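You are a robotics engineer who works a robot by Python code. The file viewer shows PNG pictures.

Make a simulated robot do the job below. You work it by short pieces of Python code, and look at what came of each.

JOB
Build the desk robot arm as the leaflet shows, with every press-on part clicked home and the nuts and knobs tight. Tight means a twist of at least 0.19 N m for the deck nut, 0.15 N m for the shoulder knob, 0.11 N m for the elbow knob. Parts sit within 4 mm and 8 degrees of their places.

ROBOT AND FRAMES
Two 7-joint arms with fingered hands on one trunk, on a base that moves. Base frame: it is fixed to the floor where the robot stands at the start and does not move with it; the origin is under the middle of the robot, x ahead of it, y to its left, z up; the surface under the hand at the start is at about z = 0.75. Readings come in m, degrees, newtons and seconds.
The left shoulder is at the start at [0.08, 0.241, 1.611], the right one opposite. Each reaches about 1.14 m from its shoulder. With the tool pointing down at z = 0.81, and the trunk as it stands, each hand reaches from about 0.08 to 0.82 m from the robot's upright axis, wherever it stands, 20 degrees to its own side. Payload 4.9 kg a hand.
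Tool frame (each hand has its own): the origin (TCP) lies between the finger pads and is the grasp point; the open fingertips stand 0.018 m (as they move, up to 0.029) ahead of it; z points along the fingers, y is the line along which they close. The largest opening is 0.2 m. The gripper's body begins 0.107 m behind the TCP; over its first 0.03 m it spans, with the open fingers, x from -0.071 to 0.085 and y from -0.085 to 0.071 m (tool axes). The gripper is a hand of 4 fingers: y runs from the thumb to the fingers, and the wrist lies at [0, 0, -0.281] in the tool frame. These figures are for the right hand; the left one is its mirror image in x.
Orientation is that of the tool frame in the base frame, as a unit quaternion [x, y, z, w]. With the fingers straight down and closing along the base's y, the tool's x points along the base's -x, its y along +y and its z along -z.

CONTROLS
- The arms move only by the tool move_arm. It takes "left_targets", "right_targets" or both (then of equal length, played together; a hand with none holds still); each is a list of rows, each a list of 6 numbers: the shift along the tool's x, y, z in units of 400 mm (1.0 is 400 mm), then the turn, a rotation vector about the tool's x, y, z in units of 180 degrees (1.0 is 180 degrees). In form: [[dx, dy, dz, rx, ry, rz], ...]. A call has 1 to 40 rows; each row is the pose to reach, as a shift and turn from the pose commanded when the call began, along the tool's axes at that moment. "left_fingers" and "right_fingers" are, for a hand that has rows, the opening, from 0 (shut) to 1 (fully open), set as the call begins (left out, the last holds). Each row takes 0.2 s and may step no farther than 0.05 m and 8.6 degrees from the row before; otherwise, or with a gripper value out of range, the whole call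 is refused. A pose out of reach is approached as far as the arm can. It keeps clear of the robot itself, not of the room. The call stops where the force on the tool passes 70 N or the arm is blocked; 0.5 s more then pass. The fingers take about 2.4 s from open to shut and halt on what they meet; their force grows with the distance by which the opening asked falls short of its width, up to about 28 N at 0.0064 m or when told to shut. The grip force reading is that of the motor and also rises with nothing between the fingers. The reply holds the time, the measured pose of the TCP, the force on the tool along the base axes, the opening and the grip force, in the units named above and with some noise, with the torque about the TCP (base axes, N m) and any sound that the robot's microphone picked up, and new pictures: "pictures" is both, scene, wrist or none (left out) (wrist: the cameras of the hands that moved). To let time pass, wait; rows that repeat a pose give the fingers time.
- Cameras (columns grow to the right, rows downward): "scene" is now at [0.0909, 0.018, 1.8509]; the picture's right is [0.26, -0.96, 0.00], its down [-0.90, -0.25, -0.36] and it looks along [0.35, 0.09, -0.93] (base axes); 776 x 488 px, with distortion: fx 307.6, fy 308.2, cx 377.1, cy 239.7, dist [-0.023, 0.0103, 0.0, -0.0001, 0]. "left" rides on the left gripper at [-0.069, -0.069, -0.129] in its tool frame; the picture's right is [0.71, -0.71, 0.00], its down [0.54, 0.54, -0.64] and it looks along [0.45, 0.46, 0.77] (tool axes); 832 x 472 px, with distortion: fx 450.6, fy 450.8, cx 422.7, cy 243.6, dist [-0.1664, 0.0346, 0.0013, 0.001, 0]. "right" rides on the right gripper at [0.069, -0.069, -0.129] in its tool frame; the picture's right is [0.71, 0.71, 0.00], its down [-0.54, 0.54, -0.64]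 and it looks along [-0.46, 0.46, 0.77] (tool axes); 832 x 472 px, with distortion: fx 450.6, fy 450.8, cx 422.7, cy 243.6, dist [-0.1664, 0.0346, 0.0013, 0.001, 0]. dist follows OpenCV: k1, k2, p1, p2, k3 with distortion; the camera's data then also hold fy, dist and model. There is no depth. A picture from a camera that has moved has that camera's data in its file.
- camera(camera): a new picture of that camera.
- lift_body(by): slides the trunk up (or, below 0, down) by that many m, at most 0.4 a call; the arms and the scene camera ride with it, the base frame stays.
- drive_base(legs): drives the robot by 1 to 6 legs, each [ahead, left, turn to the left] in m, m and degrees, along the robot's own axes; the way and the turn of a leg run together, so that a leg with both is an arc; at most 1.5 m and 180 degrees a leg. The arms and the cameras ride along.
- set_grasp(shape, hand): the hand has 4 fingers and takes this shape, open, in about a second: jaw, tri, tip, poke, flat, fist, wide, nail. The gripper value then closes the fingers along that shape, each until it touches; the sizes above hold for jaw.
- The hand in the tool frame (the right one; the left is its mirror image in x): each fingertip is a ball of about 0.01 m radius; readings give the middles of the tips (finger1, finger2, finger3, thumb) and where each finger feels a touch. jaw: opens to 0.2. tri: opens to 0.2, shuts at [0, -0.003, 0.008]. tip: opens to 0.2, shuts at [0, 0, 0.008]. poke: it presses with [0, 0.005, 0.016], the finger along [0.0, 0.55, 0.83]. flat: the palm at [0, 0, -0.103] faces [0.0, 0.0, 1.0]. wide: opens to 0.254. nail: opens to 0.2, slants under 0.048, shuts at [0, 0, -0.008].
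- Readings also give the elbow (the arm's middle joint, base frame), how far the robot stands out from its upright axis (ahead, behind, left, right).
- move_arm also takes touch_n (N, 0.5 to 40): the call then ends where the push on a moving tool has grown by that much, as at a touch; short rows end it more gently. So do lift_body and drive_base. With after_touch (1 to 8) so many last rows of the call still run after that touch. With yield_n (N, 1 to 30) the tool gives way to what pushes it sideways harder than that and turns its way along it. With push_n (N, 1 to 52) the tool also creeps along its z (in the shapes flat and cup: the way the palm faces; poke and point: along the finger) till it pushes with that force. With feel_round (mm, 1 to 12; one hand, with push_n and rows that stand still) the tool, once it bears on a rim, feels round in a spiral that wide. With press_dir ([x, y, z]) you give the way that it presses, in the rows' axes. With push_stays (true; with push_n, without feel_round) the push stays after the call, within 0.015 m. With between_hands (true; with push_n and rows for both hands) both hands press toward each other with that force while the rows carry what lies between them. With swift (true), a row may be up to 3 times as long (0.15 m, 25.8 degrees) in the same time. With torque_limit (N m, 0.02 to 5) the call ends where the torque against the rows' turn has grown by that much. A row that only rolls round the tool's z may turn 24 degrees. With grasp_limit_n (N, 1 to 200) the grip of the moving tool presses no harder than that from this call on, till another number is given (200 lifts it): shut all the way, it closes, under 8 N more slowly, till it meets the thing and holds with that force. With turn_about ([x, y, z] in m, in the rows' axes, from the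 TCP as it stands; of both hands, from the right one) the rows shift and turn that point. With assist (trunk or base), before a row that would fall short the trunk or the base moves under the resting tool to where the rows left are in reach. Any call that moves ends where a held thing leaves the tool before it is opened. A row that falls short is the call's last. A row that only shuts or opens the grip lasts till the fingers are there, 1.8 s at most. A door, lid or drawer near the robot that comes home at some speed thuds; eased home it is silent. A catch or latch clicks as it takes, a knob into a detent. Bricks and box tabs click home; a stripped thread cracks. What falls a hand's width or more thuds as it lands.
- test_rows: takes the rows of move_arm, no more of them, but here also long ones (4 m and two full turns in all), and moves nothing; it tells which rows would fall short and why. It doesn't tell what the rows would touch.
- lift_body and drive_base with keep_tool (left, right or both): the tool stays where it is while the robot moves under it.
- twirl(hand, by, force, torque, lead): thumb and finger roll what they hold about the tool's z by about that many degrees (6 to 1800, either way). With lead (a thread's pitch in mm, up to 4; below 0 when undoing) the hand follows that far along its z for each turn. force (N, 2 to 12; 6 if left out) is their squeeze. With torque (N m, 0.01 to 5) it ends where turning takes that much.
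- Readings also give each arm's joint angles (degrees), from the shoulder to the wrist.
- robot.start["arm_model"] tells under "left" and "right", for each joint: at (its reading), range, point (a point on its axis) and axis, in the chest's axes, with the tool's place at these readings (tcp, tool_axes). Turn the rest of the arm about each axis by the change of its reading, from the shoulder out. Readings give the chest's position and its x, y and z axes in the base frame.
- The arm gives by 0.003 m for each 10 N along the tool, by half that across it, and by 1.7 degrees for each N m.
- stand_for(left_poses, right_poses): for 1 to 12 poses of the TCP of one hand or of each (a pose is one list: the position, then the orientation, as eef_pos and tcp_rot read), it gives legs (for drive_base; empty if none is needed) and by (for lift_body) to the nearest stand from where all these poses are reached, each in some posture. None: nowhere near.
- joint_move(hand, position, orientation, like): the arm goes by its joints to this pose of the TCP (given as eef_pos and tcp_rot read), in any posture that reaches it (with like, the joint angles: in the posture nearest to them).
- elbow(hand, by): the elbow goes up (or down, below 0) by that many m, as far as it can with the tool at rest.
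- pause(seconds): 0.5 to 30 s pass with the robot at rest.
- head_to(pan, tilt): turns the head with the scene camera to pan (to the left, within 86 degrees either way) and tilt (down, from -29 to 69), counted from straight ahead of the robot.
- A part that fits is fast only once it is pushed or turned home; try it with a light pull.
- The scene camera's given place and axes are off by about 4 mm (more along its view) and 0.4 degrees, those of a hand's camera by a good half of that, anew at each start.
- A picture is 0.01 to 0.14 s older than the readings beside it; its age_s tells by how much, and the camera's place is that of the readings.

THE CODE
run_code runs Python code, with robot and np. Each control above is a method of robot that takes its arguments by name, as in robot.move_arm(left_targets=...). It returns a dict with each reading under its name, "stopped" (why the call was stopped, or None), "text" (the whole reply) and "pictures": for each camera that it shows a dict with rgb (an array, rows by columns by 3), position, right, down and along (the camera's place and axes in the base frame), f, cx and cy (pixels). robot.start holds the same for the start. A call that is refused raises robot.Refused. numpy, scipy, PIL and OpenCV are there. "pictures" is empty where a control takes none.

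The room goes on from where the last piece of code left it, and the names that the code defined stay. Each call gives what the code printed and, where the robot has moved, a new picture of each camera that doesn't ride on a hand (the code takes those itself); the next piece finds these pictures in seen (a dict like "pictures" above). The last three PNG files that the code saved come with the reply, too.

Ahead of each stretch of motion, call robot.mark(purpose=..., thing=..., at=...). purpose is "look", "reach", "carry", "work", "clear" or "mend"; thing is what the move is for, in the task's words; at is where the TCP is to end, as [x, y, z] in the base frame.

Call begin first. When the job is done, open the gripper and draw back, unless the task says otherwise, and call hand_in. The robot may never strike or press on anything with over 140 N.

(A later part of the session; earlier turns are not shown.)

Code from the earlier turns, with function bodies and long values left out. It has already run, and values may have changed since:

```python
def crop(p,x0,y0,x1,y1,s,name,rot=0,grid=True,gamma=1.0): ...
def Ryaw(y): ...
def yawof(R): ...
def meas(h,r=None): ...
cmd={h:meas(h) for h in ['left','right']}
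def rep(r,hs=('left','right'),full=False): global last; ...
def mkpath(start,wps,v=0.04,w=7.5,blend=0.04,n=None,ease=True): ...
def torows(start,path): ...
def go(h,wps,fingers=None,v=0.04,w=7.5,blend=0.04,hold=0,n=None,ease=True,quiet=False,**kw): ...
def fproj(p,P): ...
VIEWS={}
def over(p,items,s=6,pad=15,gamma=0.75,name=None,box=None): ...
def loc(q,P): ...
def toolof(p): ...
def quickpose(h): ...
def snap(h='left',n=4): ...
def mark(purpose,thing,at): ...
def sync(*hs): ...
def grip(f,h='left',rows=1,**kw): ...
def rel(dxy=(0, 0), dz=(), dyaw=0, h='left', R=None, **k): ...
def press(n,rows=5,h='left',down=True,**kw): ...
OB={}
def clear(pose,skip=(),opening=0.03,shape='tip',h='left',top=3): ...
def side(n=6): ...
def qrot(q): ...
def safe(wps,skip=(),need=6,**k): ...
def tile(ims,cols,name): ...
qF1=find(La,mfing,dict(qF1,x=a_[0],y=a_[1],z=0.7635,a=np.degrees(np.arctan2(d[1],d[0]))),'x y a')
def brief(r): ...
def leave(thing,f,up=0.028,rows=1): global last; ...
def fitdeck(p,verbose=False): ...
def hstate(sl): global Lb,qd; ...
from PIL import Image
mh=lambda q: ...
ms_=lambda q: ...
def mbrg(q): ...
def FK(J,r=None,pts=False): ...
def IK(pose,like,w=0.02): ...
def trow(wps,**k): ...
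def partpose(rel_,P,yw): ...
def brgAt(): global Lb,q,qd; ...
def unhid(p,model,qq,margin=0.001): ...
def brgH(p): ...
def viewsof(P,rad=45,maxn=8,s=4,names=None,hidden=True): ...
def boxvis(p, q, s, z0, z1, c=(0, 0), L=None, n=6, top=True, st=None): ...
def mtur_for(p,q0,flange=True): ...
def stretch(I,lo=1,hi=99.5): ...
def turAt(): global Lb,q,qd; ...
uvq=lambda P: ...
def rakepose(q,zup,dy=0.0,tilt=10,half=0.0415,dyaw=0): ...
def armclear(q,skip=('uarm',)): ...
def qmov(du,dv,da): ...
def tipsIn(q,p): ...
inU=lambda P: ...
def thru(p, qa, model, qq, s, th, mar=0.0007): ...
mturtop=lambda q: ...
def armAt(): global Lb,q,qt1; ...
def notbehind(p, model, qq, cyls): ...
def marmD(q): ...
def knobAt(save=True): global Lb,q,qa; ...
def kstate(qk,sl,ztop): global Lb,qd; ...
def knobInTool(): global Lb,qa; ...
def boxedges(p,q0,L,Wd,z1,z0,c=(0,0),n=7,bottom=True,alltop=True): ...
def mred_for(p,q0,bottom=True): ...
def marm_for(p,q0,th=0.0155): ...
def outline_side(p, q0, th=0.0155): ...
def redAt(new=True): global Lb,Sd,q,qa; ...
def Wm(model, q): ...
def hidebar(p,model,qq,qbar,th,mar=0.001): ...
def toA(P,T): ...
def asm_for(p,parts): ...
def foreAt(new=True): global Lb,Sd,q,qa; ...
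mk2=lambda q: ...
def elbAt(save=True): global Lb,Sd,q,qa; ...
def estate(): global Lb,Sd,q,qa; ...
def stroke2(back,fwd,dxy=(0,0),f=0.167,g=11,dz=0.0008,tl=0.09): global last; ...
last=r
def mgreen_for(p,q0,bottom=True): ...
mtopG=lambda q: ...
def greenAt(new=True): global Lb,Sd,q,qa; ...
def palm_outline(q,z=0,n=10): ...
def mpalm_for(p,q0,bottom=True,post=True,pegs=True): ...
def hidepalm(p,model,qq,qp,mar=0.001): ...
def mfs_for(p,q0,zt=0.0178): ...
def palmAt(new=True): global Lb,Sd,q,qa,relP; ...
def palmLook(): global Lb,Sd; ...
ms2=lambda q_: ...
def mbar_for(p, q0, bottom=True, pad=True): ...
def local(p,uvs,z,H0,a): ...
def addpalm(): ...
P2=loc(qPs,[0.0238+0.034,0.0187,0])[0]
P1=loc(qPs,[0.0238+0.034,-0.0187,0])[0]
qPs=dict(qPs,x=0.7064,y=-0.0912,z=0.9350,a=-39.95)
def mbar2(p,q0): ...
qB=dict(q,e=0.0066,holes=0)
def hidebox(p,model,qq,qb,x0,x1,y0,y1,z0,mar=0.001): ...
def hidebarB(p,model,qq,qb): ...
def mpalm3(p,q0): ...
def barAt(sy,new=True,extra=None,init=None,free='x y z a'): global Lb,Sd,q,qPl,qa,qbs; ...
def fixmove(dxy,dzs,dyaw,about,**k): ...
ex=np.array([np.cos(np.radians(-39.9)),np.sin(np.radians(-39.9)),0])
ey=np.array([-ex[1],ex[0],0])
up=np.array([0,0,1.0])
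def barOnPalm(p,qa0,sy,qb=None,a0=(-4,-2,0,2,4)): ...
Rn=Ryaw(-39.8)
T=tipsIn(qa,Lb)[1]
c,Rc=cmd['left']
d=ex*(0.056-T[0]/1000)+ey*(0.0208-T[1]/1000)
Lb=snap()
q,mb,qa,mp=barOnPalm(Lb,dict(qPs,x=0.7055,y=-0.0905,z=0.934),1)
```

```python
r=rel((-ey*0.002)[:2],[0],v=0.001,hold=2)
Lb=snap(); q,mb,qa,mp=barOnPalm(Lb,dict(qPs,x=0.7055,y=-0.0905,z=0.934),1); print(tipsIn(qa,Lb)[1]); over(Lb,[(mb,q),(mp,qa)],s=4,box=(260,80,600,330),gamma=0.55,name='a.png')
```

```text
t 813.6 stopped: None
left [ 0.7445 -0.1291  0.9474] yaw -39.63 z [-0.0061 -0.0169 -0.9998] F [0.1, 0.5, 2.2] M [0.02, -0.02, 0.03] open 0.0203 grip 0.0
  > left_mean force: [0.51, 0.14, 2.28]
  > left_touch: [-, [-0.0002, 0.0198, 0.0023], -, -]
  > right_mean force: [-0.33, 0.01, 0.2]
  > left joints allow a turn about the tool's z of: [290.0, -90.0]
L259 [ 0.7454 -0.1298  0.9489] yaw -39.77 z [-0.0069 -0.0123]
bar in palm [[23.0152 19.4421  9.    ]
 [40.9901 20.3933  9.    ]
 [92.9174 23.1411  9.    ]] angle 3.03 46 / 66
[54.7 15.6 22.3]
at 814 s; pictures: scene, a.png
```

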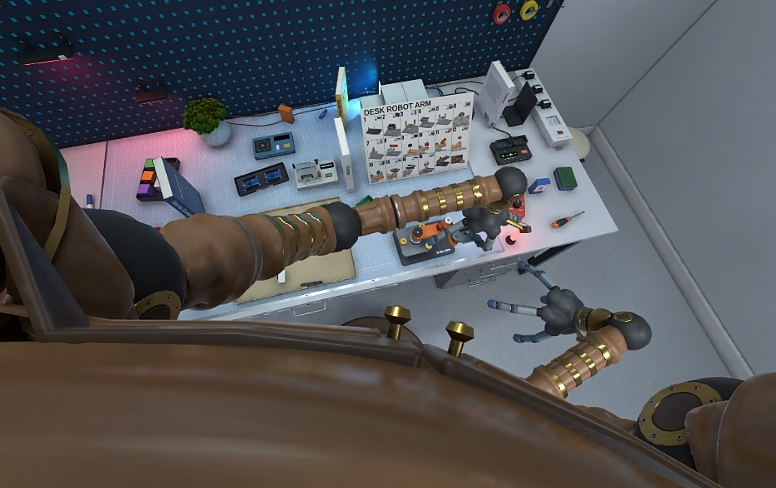

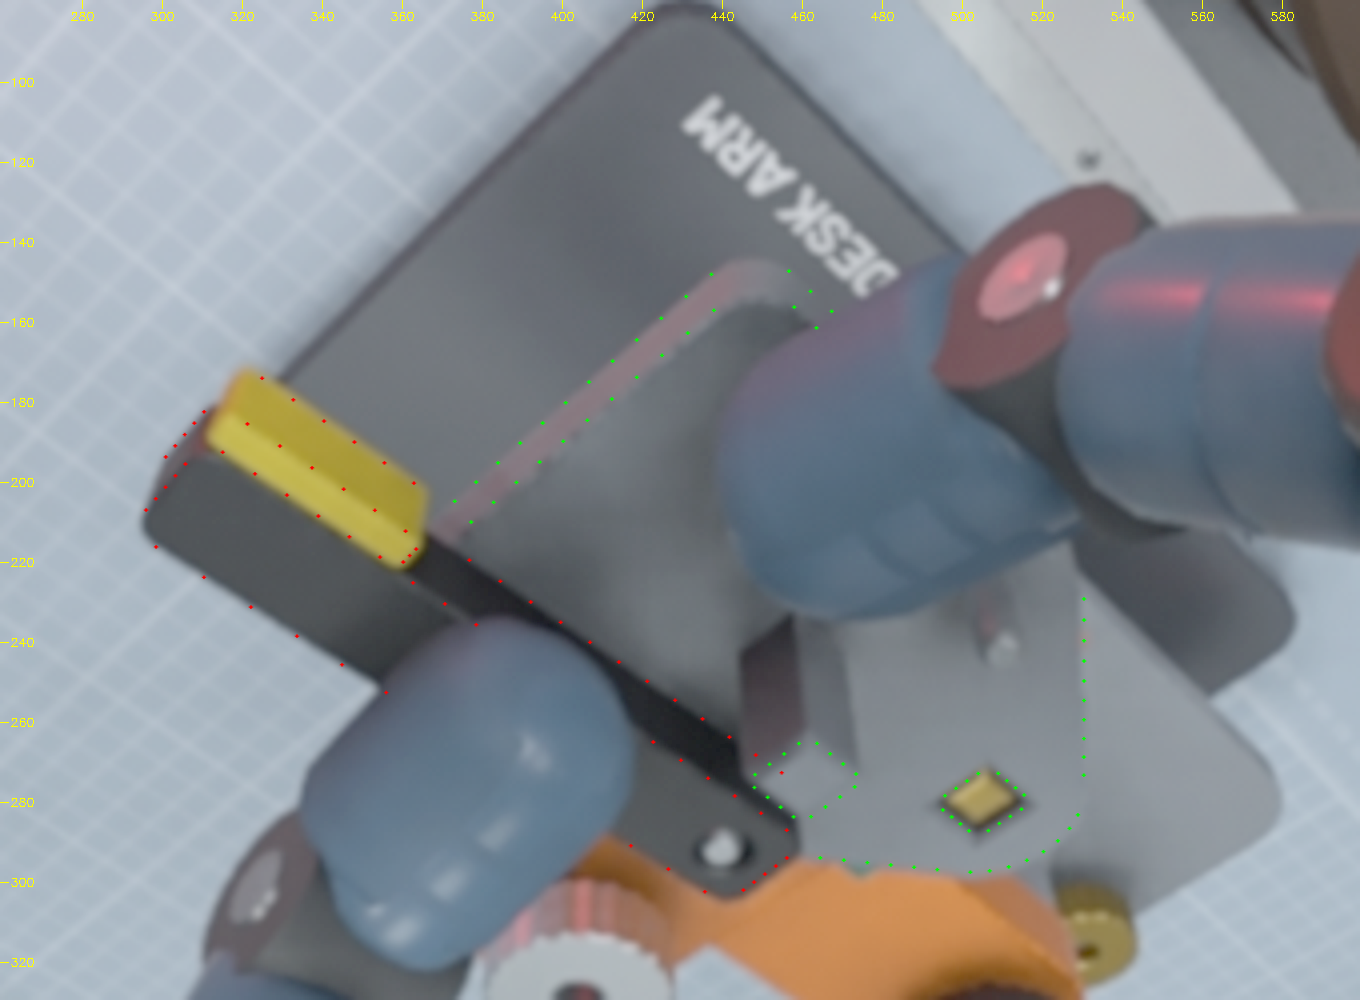

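```python
import inspect
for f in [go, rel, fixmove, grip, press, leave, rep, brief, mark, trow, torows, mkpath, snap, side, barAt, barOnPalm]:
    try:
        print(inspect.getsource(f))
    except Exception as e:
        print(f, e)
```

```text
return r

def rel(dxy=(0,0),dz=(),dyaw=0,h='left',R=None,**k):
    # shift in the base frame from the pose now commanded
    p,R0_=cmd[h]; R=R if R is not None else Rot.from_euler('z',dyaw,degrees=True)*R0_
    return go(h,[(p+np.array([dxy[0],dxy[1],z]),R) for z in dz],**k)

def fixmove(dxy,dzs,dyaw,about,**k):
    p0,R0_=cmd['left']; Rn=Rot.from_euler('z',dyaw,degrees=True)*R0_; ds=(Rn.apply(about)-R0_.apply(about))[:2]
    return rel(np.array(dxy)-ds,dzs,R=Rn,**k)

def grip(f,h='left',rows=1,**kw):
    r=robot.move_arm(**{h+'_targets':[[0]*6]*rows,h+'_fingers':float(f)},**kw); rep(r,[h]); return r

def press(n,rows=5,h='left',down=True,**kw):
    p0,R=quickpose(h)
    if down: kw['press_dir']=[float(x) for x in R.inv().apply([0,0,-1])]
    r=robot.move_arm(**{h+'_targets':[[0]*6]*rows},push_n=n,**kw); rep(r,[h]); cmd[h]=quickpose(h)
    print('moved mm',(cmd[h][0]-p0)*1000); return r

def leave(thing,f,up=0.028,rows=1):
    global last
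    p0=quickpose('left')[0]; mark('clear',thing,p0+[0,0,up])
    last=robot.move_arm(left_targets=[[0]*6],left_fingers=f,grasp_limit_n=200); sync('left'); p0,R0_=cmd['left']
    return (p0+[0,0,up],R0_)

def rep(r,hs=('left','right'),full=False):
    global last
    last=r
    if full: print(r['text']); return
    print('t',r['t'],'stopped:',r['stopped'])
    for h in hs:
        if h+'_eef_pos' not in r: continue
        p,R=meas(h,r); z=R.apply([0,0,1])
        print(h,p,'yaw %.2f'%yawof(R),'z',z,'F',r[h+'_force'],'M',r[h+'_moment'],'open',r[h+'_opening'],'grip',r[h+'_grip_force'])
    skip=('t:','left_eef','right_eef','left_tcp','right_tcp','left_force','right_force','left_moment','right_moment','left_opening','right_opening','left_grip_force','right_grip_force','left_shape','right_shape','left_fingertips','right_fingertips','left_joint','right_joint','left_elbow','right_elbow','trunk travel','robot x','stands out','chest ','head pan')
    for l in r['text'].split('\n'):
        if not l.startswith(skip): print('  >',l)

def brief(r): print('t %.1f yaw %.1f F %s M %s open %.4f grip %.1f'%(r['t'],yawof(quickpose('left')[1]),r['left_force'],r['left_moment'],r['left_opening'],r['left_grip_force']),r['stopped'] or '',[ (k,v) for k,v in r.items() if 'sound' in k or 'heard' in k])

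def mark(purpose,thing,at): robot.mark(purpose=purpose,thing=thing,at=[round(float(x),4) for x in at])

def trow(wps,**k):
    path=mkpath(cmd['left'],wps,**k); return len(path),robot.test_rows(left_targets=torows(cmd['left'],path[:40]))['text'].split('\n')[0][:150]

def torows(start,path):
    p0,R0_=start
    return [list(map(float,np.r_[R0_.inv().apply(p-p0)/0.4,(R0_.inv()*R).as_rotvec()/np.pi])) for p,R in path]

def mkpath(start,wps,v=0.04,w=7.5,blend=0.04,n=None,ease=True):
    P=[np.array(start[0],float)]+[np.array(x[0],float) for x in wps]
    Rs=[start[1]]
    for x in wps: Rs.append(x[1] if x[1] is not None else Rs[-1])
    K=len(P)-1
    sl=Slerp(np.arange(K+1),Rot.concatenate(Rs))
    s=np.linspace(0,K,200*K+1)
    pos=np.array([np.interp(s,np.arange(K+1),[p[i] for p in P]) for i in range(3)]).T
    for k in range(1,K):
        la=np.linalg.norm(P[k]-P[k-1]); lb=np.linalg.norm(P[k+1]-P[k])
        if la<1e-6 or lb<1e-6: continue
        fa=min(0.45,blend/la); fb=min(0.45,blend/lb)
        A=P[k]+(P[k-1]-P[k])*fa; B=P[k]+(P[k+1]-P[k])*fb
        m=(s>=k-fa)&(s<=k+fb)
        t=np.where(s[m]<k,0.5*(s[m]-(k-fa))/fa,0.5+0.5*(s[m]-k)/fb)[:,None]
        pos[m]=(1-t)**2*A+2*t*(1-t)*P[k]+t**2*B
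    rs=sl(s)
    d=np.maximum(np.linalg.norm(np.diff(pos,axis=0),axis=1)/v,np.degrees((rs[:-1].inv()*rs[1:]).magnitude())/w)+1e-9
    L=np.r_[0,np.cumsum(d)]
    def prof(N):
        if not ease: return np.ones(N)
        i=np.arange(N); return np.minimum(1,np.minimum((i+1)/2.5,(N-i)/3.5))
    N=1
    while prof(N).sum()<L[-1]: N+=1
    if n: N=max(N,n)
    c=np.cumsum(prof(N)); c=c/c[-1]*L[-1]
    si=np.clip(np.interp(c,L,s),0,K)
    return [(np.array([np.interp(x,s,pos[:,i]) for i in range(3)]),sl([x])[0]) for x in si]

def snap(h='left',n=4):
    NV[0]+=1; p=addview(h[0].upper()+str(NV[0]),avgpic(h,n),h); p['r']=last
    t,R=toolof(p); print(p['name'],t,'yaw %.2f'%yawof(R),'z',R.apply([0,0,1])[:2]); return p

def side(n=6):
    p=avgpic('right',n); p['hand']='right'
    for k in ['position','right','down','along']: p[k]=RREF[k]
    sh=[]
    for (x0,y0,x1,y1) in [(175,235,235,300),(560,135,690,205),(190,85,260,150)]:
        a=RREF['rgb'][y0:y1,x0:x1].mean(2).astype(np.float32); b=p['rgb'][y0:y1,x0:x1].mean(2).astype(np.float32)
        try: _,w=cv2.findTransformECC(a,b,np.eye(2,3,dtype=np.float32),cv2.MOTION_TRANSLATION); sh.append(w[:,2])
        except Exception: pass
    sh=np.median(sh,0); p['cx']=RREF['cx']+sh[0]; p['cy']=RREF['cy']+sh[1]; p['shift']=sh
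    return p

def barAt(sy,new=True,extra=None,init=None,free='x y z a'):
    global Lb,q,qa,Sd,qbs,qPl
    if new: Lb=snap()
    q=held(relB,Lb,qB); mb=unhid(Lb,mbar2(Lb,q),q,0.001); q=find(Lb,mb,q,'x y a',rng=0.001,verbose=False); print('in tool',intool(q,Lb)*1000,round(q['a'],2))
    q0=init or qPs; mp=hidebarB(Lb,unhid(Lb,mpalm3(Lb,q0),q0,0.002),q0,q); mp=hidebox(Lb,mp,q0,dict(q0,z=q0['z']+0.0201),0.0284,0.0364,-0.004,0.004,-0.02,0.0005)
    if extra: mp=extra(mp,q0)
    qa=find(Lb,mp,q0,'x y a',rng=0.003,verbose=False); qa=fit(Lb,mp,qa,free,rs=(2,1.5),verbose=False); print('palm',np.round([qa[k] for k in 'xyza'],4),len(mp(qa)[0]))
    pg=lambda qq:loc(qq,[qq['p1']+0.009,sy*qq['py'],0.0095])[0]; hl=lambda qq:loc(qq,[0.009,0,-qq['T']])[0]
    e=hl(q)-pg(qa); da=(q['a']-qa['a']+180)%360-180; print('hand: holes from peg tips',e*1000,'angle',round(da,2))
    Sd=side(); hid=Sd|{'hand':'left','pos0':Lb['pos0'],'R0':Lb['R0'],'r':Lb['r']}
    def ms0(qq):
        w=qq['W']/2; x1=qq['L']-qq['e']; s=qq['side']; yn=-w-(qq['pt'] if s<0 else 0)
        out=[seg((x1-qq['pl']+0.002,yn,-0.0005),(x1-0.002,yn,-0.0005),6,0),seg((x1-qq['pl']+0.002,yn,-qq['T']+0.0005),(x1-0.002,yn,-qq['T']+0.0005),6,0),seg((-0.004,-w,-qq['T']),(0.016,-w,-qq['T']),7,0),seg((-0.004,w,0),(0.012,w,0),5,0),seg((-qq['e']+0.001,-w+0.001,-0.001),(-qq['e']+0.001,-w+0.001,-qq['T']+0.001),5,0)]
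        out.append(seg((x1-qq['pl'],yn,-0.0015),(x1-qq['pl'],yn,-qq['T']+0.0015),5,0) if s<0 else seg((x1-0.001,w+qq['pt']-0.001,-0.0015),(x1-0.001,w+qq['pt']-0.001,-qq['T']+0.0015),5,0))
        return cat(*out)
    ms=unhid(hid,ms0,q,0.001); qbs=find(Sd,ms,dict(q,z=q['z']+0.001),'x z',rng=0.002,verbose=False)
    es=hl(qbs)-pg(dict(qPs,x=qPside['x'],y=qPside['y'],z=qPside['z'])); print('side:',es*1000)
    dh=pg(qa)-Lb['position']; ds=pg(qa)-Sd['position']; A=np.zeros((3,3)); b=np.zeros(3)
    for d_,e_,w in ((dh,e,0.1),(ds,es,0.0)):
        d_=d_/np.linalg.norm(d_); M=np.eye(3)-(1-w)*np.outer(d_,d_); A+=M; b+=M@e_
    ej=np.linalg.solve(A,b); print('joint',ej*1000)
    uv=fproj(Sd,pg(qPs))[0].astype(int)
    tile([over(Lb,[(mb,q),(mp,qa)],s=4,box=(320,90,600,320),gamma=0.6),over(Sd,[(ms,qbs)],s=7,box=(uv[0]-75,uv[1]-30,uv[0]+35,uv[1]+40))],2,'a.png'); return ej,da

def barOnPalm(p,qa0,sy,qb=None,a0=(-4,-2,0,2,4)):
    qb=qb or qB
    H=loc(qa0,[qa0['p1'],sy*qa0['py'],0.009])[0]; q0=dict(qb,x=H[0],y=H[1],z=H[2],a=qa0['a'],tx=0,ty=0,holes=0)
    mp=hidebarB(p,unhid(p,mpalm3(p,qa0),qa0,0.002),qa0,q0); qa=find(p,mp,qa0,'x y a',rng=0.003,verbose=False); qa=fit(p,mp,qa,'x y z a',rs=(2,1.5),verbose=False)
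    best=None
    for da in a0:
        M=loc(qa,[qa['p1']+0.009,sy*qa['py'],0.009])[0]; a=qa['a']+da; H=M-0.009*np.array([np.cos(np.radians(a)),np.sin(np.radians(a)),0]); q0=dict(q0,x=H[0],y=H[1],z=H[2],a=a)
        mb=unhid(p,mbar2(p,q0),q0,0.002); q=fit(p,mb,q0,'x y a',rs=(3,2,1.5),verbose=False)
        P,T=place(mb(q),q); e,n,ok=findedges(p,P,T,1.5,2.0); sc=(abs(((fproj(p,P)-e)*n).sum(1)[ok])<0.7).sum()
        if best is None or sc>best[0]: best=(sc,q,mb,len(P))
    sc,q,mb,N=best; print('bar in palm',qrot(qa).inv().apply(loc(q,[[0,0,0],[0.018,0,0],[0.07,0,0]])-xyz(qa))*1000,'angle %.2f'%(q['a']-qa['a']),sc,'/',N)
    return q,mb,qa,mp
at 814 s; pictures: none, as the robot has not moved
```

```python
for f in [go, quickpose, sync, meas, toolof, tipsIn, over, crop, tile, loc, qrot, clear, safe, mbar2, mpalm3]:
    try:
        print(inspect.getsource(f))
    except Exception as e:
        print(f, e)
print(qB); print(qPs); print(qF1)
La=snap(); Sd=side()
qq,mb,qa,mp=barOnPalm(La,dict(qPs,x=0.7055,y=-0.0905,z=0.934),1)
uv=fproj(Sd,loc(qPs,[0.03,0,0.01]))[0].astype(int)
tile([over(La,[(mb,qq),(mp,qa)],s=3,box=(250,40,650,380),gamma=0.6),over(Sd,[],s=6,box=(uv[0]-100,uv[1]-60,uv[0]+100,uv[1]+60))],1,'a.png')
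```

```text
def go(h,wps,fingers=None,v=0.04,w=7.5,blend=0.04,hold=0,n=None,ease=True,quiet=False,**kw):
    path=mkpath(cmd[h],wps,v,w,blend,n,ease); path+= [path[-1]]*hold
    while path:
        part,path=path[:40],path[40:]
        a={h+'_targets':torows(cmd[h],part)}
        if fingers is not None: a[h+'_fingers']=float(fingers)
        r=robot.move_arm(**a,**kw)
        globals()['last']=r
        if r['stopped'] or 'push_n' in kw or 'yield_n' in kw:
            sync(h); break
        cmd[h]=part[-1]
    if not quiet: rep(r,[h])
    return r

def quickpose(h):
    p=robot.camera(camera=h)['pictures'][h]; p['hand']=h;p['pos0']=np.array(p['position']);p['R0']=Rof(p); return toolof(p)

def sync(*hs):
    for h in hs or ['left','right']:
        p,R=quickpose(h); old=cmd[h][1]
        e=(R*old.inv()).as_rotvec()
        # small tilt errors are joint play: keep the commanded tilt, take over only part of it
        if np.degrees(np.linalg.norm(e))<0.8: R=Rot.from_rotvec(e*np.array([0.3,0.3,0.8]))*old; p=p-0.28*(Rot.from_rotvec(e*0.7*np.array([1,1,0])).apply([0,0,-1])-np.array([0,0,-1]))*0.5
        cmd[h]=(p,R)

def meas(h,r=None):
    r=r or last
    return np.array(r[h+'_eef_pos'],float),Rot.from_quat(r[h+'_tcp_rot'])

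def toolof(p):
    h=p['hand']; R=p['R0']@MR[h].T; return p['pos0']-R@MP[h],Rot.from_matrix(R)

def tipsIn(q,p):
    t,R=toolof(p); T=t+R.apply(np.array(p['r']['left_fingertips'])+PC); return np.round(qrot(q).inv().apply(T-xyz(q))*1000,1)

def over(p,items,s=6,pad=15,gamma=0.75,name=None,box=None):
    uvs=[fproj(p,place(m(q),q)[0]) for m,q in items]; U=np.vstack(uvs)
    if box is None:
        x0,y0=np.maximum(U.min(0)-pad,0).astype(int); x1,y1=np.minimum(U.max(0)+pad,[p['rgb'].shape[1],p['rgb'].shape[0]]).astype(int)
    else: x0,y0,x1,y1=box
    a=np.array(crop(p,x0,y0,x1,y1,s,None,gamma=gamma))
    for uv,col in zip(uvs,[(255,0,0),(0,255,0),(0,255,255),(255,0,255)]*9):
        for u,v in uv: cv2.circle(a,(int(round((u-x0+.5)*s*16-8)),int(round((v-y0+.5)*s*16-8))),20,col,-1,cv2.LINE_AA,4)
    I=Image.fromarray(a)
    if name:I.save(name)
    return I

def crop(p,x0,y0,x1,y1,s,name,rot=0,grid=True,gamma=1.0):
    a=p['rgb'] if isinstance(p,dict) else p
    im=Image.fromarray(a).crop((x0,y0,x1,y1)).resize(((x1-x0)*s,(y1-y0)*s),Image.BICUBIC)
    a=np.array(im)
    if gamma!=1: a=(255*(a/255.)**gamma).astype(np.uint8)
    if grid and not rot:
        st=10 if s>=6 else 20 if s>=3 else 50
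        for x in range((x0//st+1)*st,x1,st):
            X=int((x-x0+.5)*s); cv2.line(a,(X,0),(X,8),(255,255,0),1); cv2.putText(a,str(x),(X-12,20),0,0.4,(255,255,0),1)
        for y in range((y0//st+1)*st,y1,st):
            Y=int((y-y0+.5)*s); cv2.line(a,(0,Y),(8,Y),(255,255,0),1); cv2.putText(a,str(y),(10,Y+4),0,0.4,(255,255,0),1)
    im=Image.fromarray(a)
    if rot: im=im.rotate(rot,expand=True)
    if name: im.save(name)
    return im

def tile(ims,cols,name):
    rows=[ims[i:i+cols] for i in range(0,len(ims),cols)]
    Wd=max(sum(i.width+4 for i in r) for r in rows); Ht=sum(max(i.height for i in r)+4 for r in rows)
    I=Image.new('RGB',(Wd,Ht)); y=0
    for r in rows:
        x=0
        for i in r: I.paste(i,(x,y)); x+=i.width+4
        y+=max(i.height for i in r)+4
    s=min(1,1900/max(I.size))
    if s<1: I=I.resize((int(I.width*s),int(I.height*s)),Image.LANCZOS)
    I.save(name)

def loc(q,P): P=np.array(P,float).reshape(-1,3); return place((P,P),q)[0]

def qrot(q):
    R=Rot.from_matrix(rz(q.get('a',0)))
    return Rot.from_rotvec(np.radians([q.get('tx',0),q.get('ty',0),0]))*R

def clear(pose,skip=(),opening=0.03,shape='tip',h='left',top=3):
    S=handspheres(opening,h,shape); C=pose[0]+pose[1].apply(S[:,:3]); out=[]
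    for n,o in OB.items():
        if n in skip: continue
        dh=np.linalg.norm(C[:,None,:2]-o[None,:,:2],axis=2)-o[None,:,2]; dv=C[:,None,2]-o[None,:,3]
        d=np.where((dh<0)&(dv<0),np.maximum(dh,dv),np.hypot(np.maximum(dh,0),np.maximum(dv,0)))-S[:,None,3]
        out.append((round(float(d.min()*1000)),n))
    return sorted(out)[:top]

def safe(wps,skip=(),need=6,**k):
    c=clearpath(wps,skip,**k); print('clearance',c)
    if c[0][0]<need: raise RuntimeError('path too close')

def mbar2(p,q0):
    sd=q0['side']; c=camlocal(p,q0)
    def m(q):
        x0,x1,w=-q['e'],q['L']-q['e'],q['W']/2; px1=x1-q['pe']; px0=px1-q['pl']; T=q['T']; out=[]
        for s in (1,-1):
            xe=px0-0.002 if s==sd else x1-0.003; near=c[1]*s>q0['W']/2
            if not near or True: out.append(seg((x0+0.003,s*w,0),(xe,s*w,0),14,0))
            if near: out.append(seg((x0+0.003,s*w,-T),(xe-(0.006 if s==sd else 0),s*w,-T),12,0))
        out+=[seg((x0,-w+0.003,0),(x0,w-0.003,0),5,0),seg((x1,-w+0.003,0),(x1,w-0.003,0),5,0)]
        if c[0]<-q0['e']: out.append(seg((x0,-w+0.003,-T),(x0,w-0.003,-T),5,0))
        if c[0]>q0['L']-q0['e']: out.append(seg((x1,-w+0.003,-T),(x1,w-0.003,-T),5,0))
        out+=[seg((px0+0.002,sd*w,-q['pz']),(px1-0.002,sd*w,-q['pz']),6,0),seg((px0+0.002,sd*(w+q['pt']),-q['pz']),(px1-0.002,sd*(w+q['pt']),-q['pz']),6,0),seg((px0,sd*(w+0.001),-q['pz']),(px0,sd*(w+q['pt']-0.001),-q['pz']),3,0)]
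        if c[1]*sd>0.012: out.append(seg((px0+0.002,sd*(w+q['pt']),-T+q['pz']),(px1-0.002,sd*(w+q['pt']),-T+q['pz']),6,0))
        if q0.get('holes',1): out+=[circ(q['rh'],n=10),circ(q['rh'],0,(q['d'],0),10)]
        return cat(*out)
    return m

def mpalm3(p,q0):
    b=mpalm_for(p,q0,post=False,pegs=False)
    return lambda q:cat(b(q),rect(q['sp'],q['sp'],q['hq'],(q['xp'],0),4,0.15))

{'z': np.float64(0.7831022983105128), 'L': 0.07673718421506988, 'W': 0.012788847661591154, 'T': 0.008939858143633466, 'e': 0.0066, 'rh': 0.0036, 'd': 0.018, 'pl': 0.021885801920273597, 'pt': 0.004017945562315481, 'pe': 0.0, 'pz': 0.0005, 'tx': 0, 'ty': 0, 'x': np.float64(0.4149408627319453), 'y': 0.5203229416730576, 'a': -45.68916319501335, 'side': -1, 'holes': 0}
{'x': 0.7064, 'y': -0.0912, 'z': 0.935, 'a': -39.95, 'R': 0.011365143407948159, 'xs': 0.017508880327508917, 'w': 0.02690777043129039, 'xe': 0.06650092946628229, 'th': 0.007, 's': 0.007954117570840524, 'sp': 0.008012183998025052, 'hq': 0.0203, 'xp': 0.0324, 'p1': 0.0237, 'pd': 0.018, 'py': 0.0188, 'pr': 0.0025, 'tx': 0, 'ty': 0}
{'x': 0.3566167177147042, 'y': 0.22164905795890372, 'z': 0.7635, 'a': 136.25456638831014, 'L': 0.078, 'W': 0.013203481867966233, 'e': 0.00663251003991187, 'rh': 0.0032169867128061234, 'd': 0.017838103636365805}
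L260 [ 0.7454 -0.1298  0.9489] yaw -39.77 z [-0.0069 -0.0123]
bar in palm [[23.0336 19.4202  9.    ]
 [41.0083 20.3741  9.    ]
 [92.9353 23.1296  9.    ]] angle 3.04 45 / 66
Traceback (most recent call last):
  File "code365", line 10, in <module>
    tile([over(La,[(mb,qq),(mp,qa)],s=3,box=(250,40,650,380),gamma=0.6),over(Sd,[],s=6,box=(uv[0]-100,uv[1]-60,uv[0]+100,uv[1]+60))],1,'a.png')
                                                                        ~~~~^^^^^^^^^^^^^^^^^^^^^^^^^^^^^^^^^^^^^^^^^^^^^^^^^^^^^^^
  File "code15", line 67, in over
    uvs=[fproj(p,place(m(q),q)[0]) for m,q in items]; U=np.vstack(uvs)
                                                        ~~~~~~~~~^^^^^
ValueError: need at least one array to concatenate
at 814 s; pictures: none, as the robot has not moved
```

```python
tile([over(La,[(mb,qq),(mp,qa)],s=3,box=(250,40,650,380),gamma=0.6)],1,'a.png')
crop(Sd,uv[0]-100,uv[1]-60,uv[0]+100,uv[1]+60,7,'b.png',rot=180,gamma=0.7)
Image.fromarray(La['rgb']).save('c.png')
print(tipsIn(qa,La))
print(last['text'])
```

```text
[[200.8  -2.9  27. ]
 [ 54.7  15.6  22.3]
 [-91.7  -4.7  26.8]
 [ 55.1 -24.5  22.5]]
t: 813.6
left_eef_pos: [0.7445, -0.1291, 0.9474]
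left_tcp_rot: [0.339, 0.941, -0.009, 0.0]
left_force: [0.1, 0.5, 2.2]
left_mean force: [0.51, 0.14, 2.28]
left_moment: [0.02, -0.02, 0.03]
left_opening: 0.0203
left_grip_force: 0.0
left_shape: nail
left_fingertips: [[-0.1461, 0.0002, -0.0122], [-0.0001, 0.0194, -0.0082], [0.1464, -0.0003, -0.0128], [-0.0003, -0.0207, -0.0078]]
left_touch: [-, [-0.0002, 0.0198, 0.0023], -, -]
left_joint angles: [-9.5, 31.3, -54.4, 73.8, 25.8, -92.7, 91.2]
left_elbow: [0.4162, 0.1342, 1.2483]
right_eef_pos: [0.641, -0.3583, 0.9215]
right_tcp_rot: [-0.309, 0.907, 0.255, 0.126]
right_force: [0.8, 0.6, 0.7]
right_mean force: [-0.33, 0.01, 0.2]
right_moment: [0.01, -0.03, -0.02]
right_opening: 0.2
right_grip_force: 0.1
right_shape: jaw
right_fingertips: [[0.1089, 0.0008, 0.008], [0.0006, 0.109, 0.0079], [-0.1095, 0.0002, 0.0078], [-0.0006, -0.1098, 0.0081]]
right_joint angles: [31.2, -15.7, 15.4, 108.8, 36.3, -102.8, -148.7]
right_elbow: [0.2453, -0.3266, 1.1775]
left joints allow a turn about the tool's z of: [290.0, -90.0]
trunk travel left (down, up): [-0.633, 0.207]
robot x, y, heading: [0.1722, -0.1316, 20.3]
stands out: [0.629, 0.3, 0.329, 0.576]
chest position: [0.1757, -0.1346, 1.6135]
chest axes: [[0.9391, 0.3436, -0.0025], [-0.3436, 0.9391, 0.0014], [0.0028, -0.0005, 1.0]]
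head pan, tilt: [15.2, 68.7]
at 814 s; pictures: a.png, b.png, c.png
```

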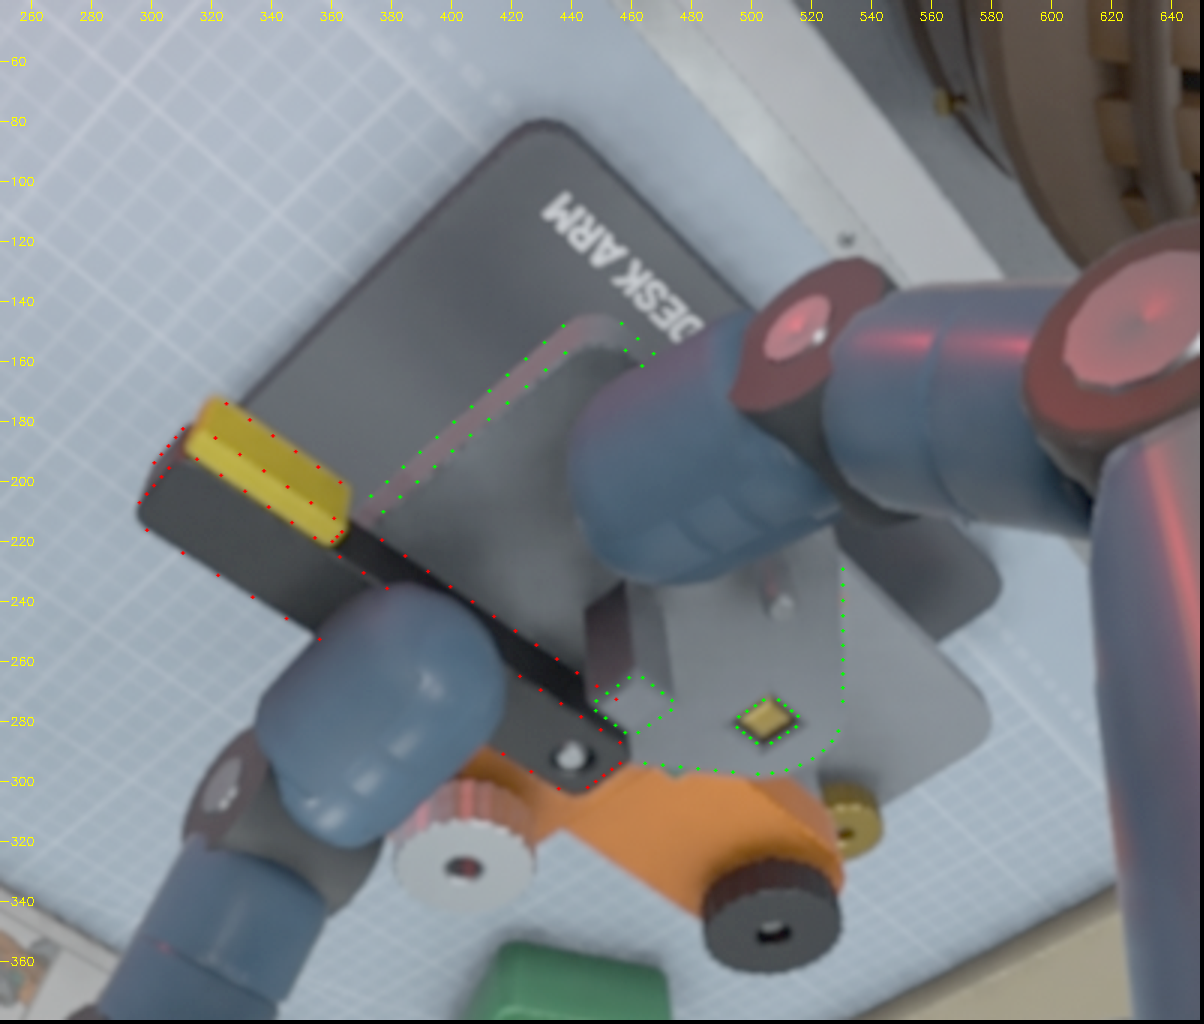

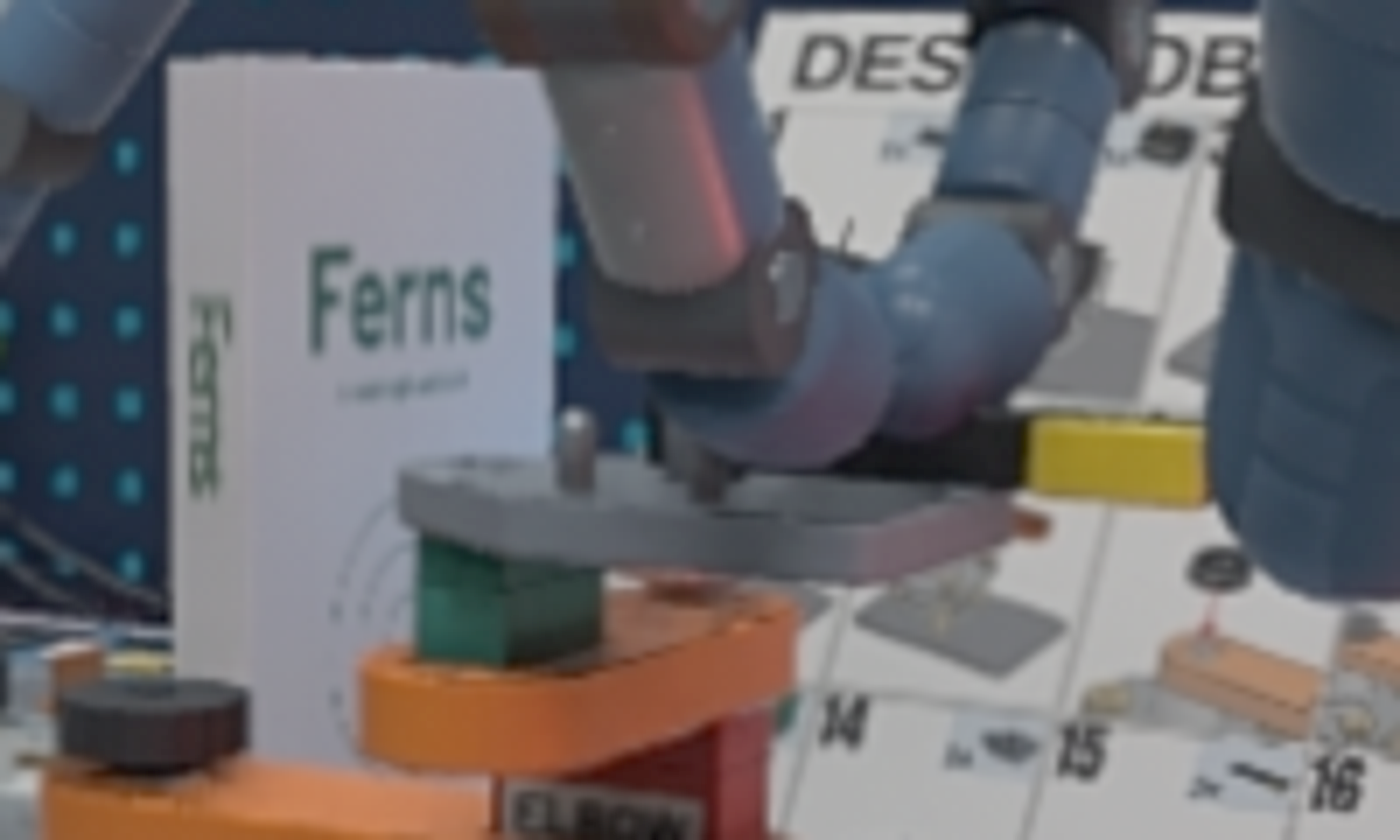

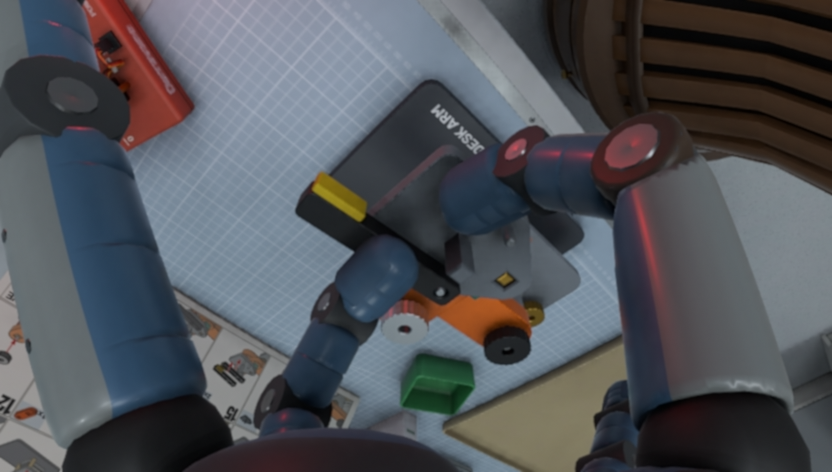

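```python
for n in ['RA','RB']:
    im=Image.fromarray(VIEWS[n]['rgb']).rotate(180); im=im.resize((im.width*2,im.height*2),Image.BICUBIC); im.save(n+'.png')
print([k for k in VIEWS if not (k[0]=='L' and k[1:].isdigit())])
```

```text
['R0', 'R1', 'RA', 'RB', 'R3', 'R13', 'R17', 'R19', 'R21', 'R23', 'R28']
at 814 s; pictures: RA.png, RB.png
```

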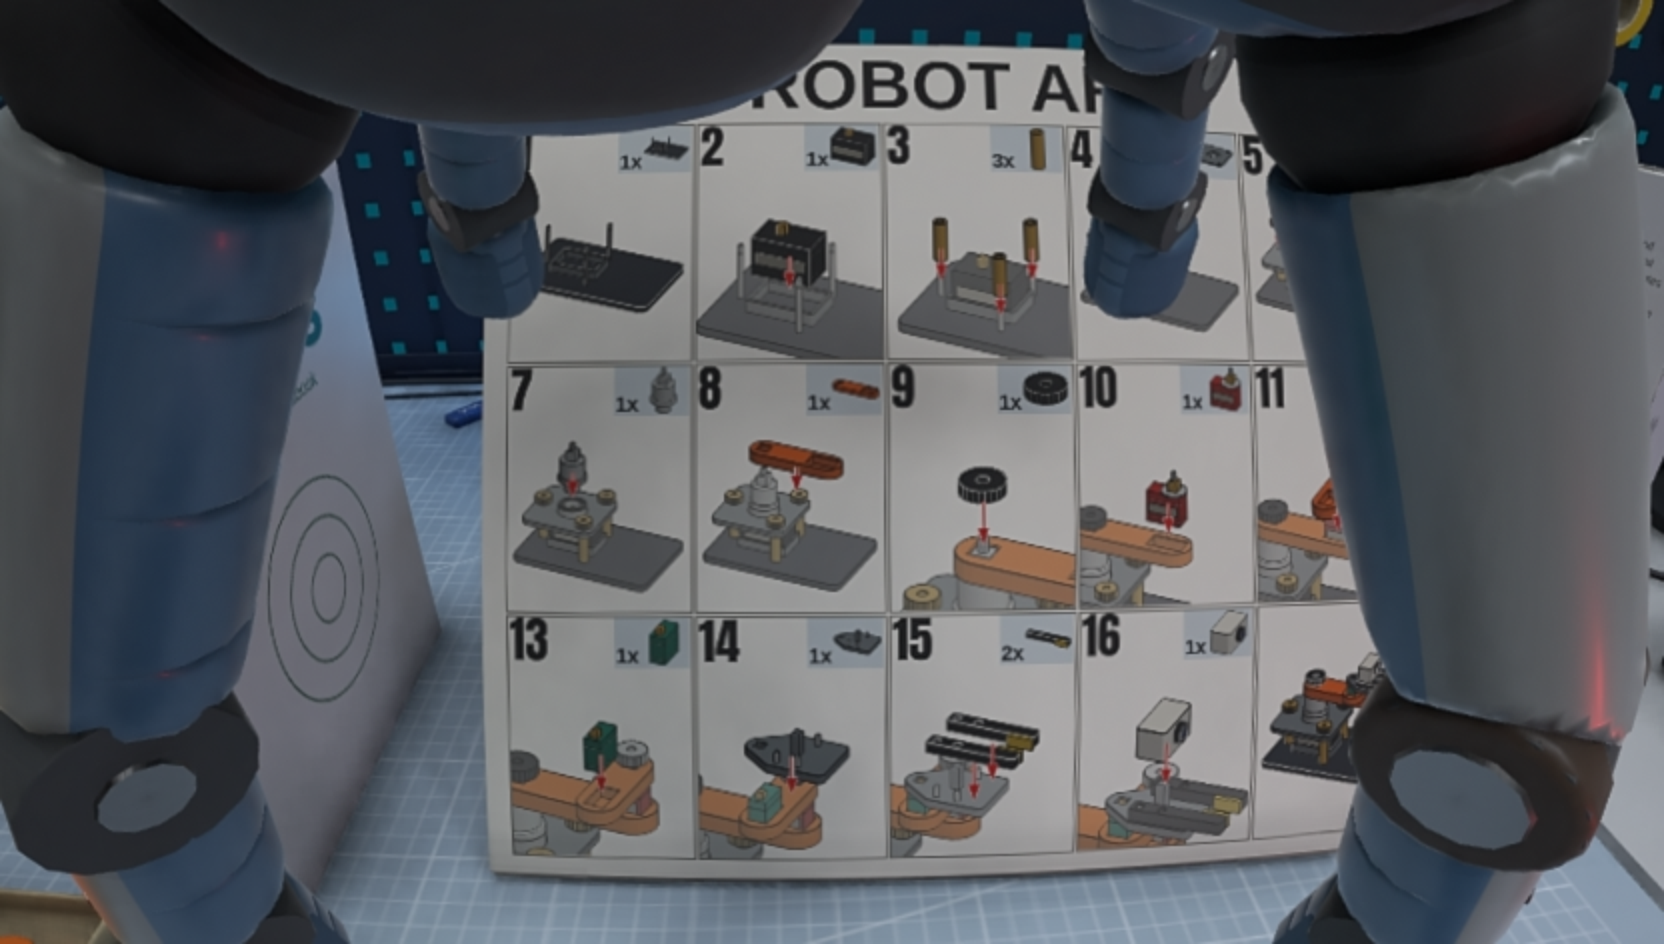

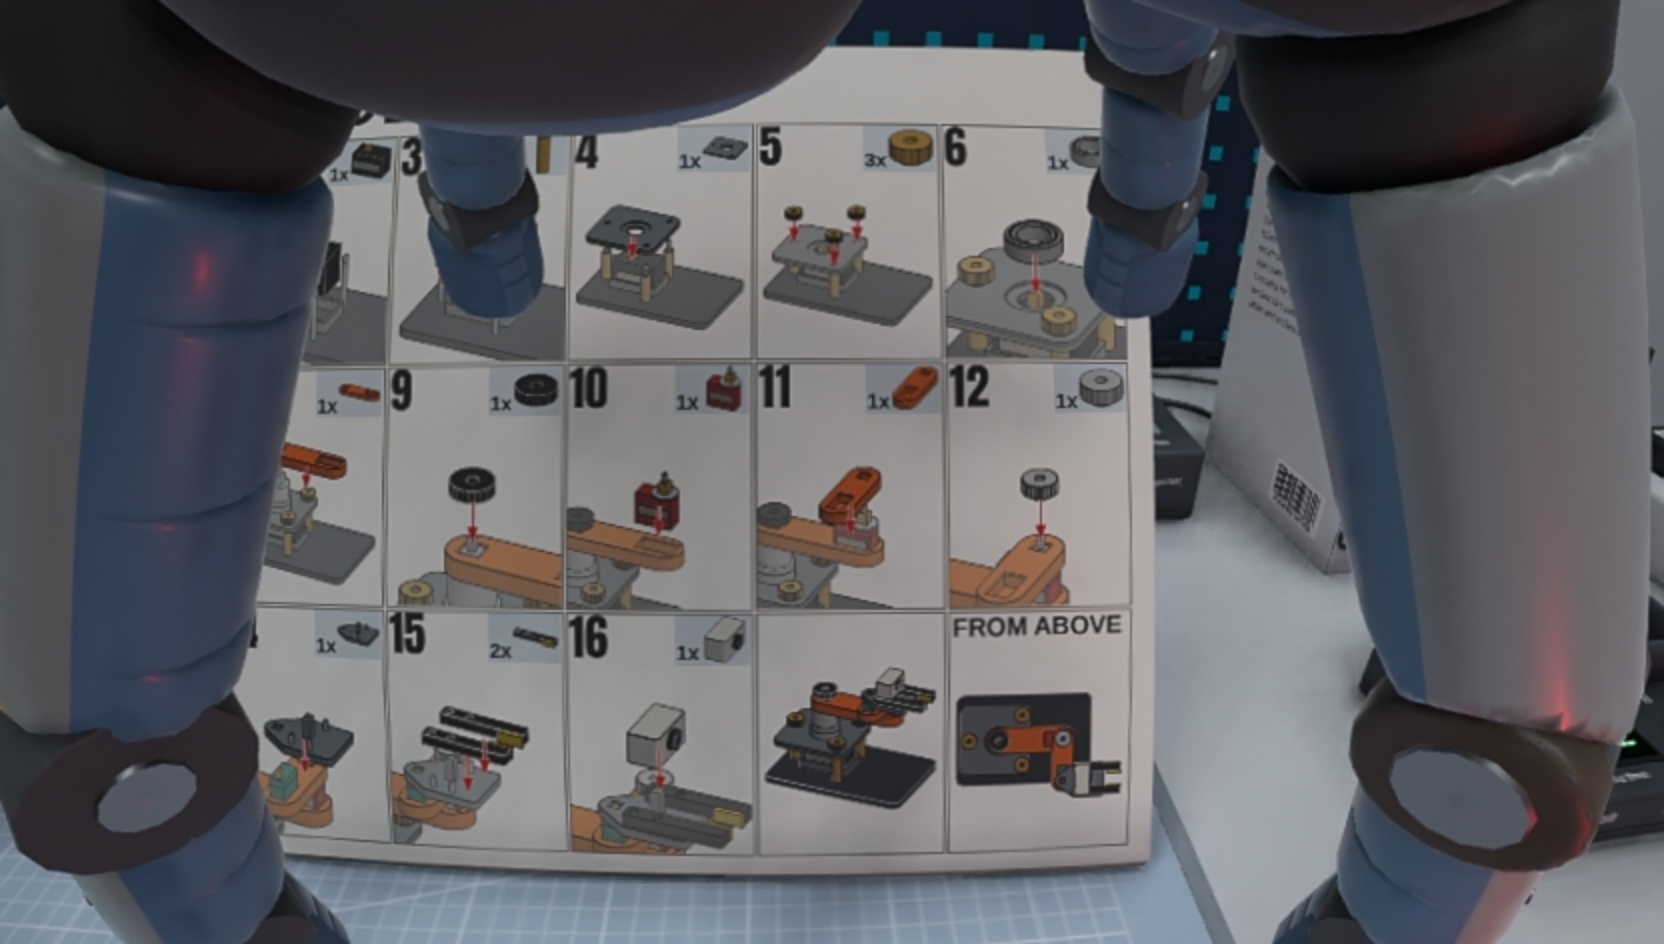

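```python
for n,o in OB.items(): print(n,len(o),np.round(o.min(0),3),np.round(o.max(0),3))
print(P1,P2,cmd['left'][0],yawof(cmd['left'][1]))
```

```text
whitebook 27 [0.718 0.349 0.014 1.005] [0.819 0.463 0.014 1.005]
greenbook 24 [0.1   0.512 0.012 0.982] [0.19  0.613 0.012 0.982]
bluebook 27 [0.279 0.729 0.014 1.   ] [0.349 0.866 0.014 1.   ]
jig 104 [0.609 0.416 0.01  0.785] [0.754 0.558 0.01  0.81 ]
boards 35 [0.428 0.588 0.04  0.775] [0.6   0.697 0.04  0.775]
bin 1 [0.684 0.265 0.047 0.792] [0.684 0.265 0.047 0.792]
leaflet 365 [0.784 0.021 0.015 0.79 ] [1.179 0.404 0.015 1.022]
reddev 25 [ 0.965 -0.213  0.05   0.83 ] [ 1.066 -0.117  0.05   0.83 ]
cam 27 [0.271 0.321 0.004 0.776] [0.314 0.359 0.004 0.776]
studB 1 [0.725 0.032 0.012 0.828] [0.725 0.032 0.012 0.828]
studF 1 [ 0.674 -0.027  0.012  0.828] [ 0.674 -0.027  0.012  0.828]
studS 1 [0.636 0.055 0.012 0.828] [0.636 0.055 0.012 0.828]
fing1 12 [0.31  0.22  0.007 0.764] [0.357 0.264 0.007 0.764]
deck 81 [ 0.606 -0.032  0.011  0.814] [0.729 0.09  0.011 0.814]
rim 360 [0.108 0.127 0.002 0.765] [0.667 0.676 0.002 0.765]
brg 1 [0.672 0.024 0.02  0.823] [0.672 0.024 0.02  0.823]
turret 4 [0.672 0.024 0.004 0.83 ] [0.672 0.024 0.021 0.882]
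uarm 11 [ 0.672 -0.04   0.02   0.871] [0.748 0.024 0.02  0.871]
knobK 1 [0.672 0.024 0.017 0.885] [0.672 0.024 0.017 0.885]
red 7 [ 0.733 -0.042  0.003  0.894] [ 0.75  -0.027  0.014  0.92 ]
fore 9 [ 0.706 -0.09   0.003  0.908] [ 0.748 -0.04   0.018  0.919]
knobS 1 [ 0.748 -0.04   0.013  0.922] [ 0.748 -0.04   0.013  0.922]
green 5 [ 0.705 -0.091  0.005  0.925] [ 0.716 -0.078  0.008  0.933]
palm 38 [ 0.706 -0.145  0.008  0.935] [ 0.765 -0.089  0.013  0.935]
post 1 [ 0.731 -0.112  0.006  0.955] [ 0.731 -0.112  0.006  0.955]
pegs 4 [ 0.713 -0.132  0.002  0.944] [ 0.75  -0.092  0.002  0.944]
[ 0.7388 -0.1425  0.933 ] [ 0.7629 -0.1139  0.933 ] [ 0.7445 -0.1285  0.9481] -39.57836953249109
at 814 s; pictures: none, as the robot has not moved
```

```python
S=robot.camera(camera='scene')['pictures']['scene']
im=Image.fromarray(S['rgb']); im.resize((im.width*2,im.height*2),Image.BICUBIC).save('a.png')
ims=[]
for n in ['L90','L62','L77','L145']:
    p=VIEWS[n]; uv=fproj(p,np.array([[0.33,0.25,0.7625]]) if n!='L145' else np.array([[0.30,0.34,0.77]]))[0].astype(int); print(n,uv,toolof(p)[0],yawof(toolof(p)[1]))
    ims.append(crop(p,uv[0]-90,uv[1]-70,uv[0]+90,uv[1]+70,5,None,gamma=0.7))
tile(ims,2,'b.png')
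```

```text
L90 [236  41] [0.4062 0.2921 0.7625] -145.0275255108019
L62 [350  56] [0.3884 0.2745 0.773 ] -133.47435131865393
L77 [236  63] [0.3846 0.3165 0.7904] -136.57346624342452
L145 [183 262] [0.2174 0.4388 0.7981] -114.96553994678814
at 814 s; pictures: a.png, b.png
```

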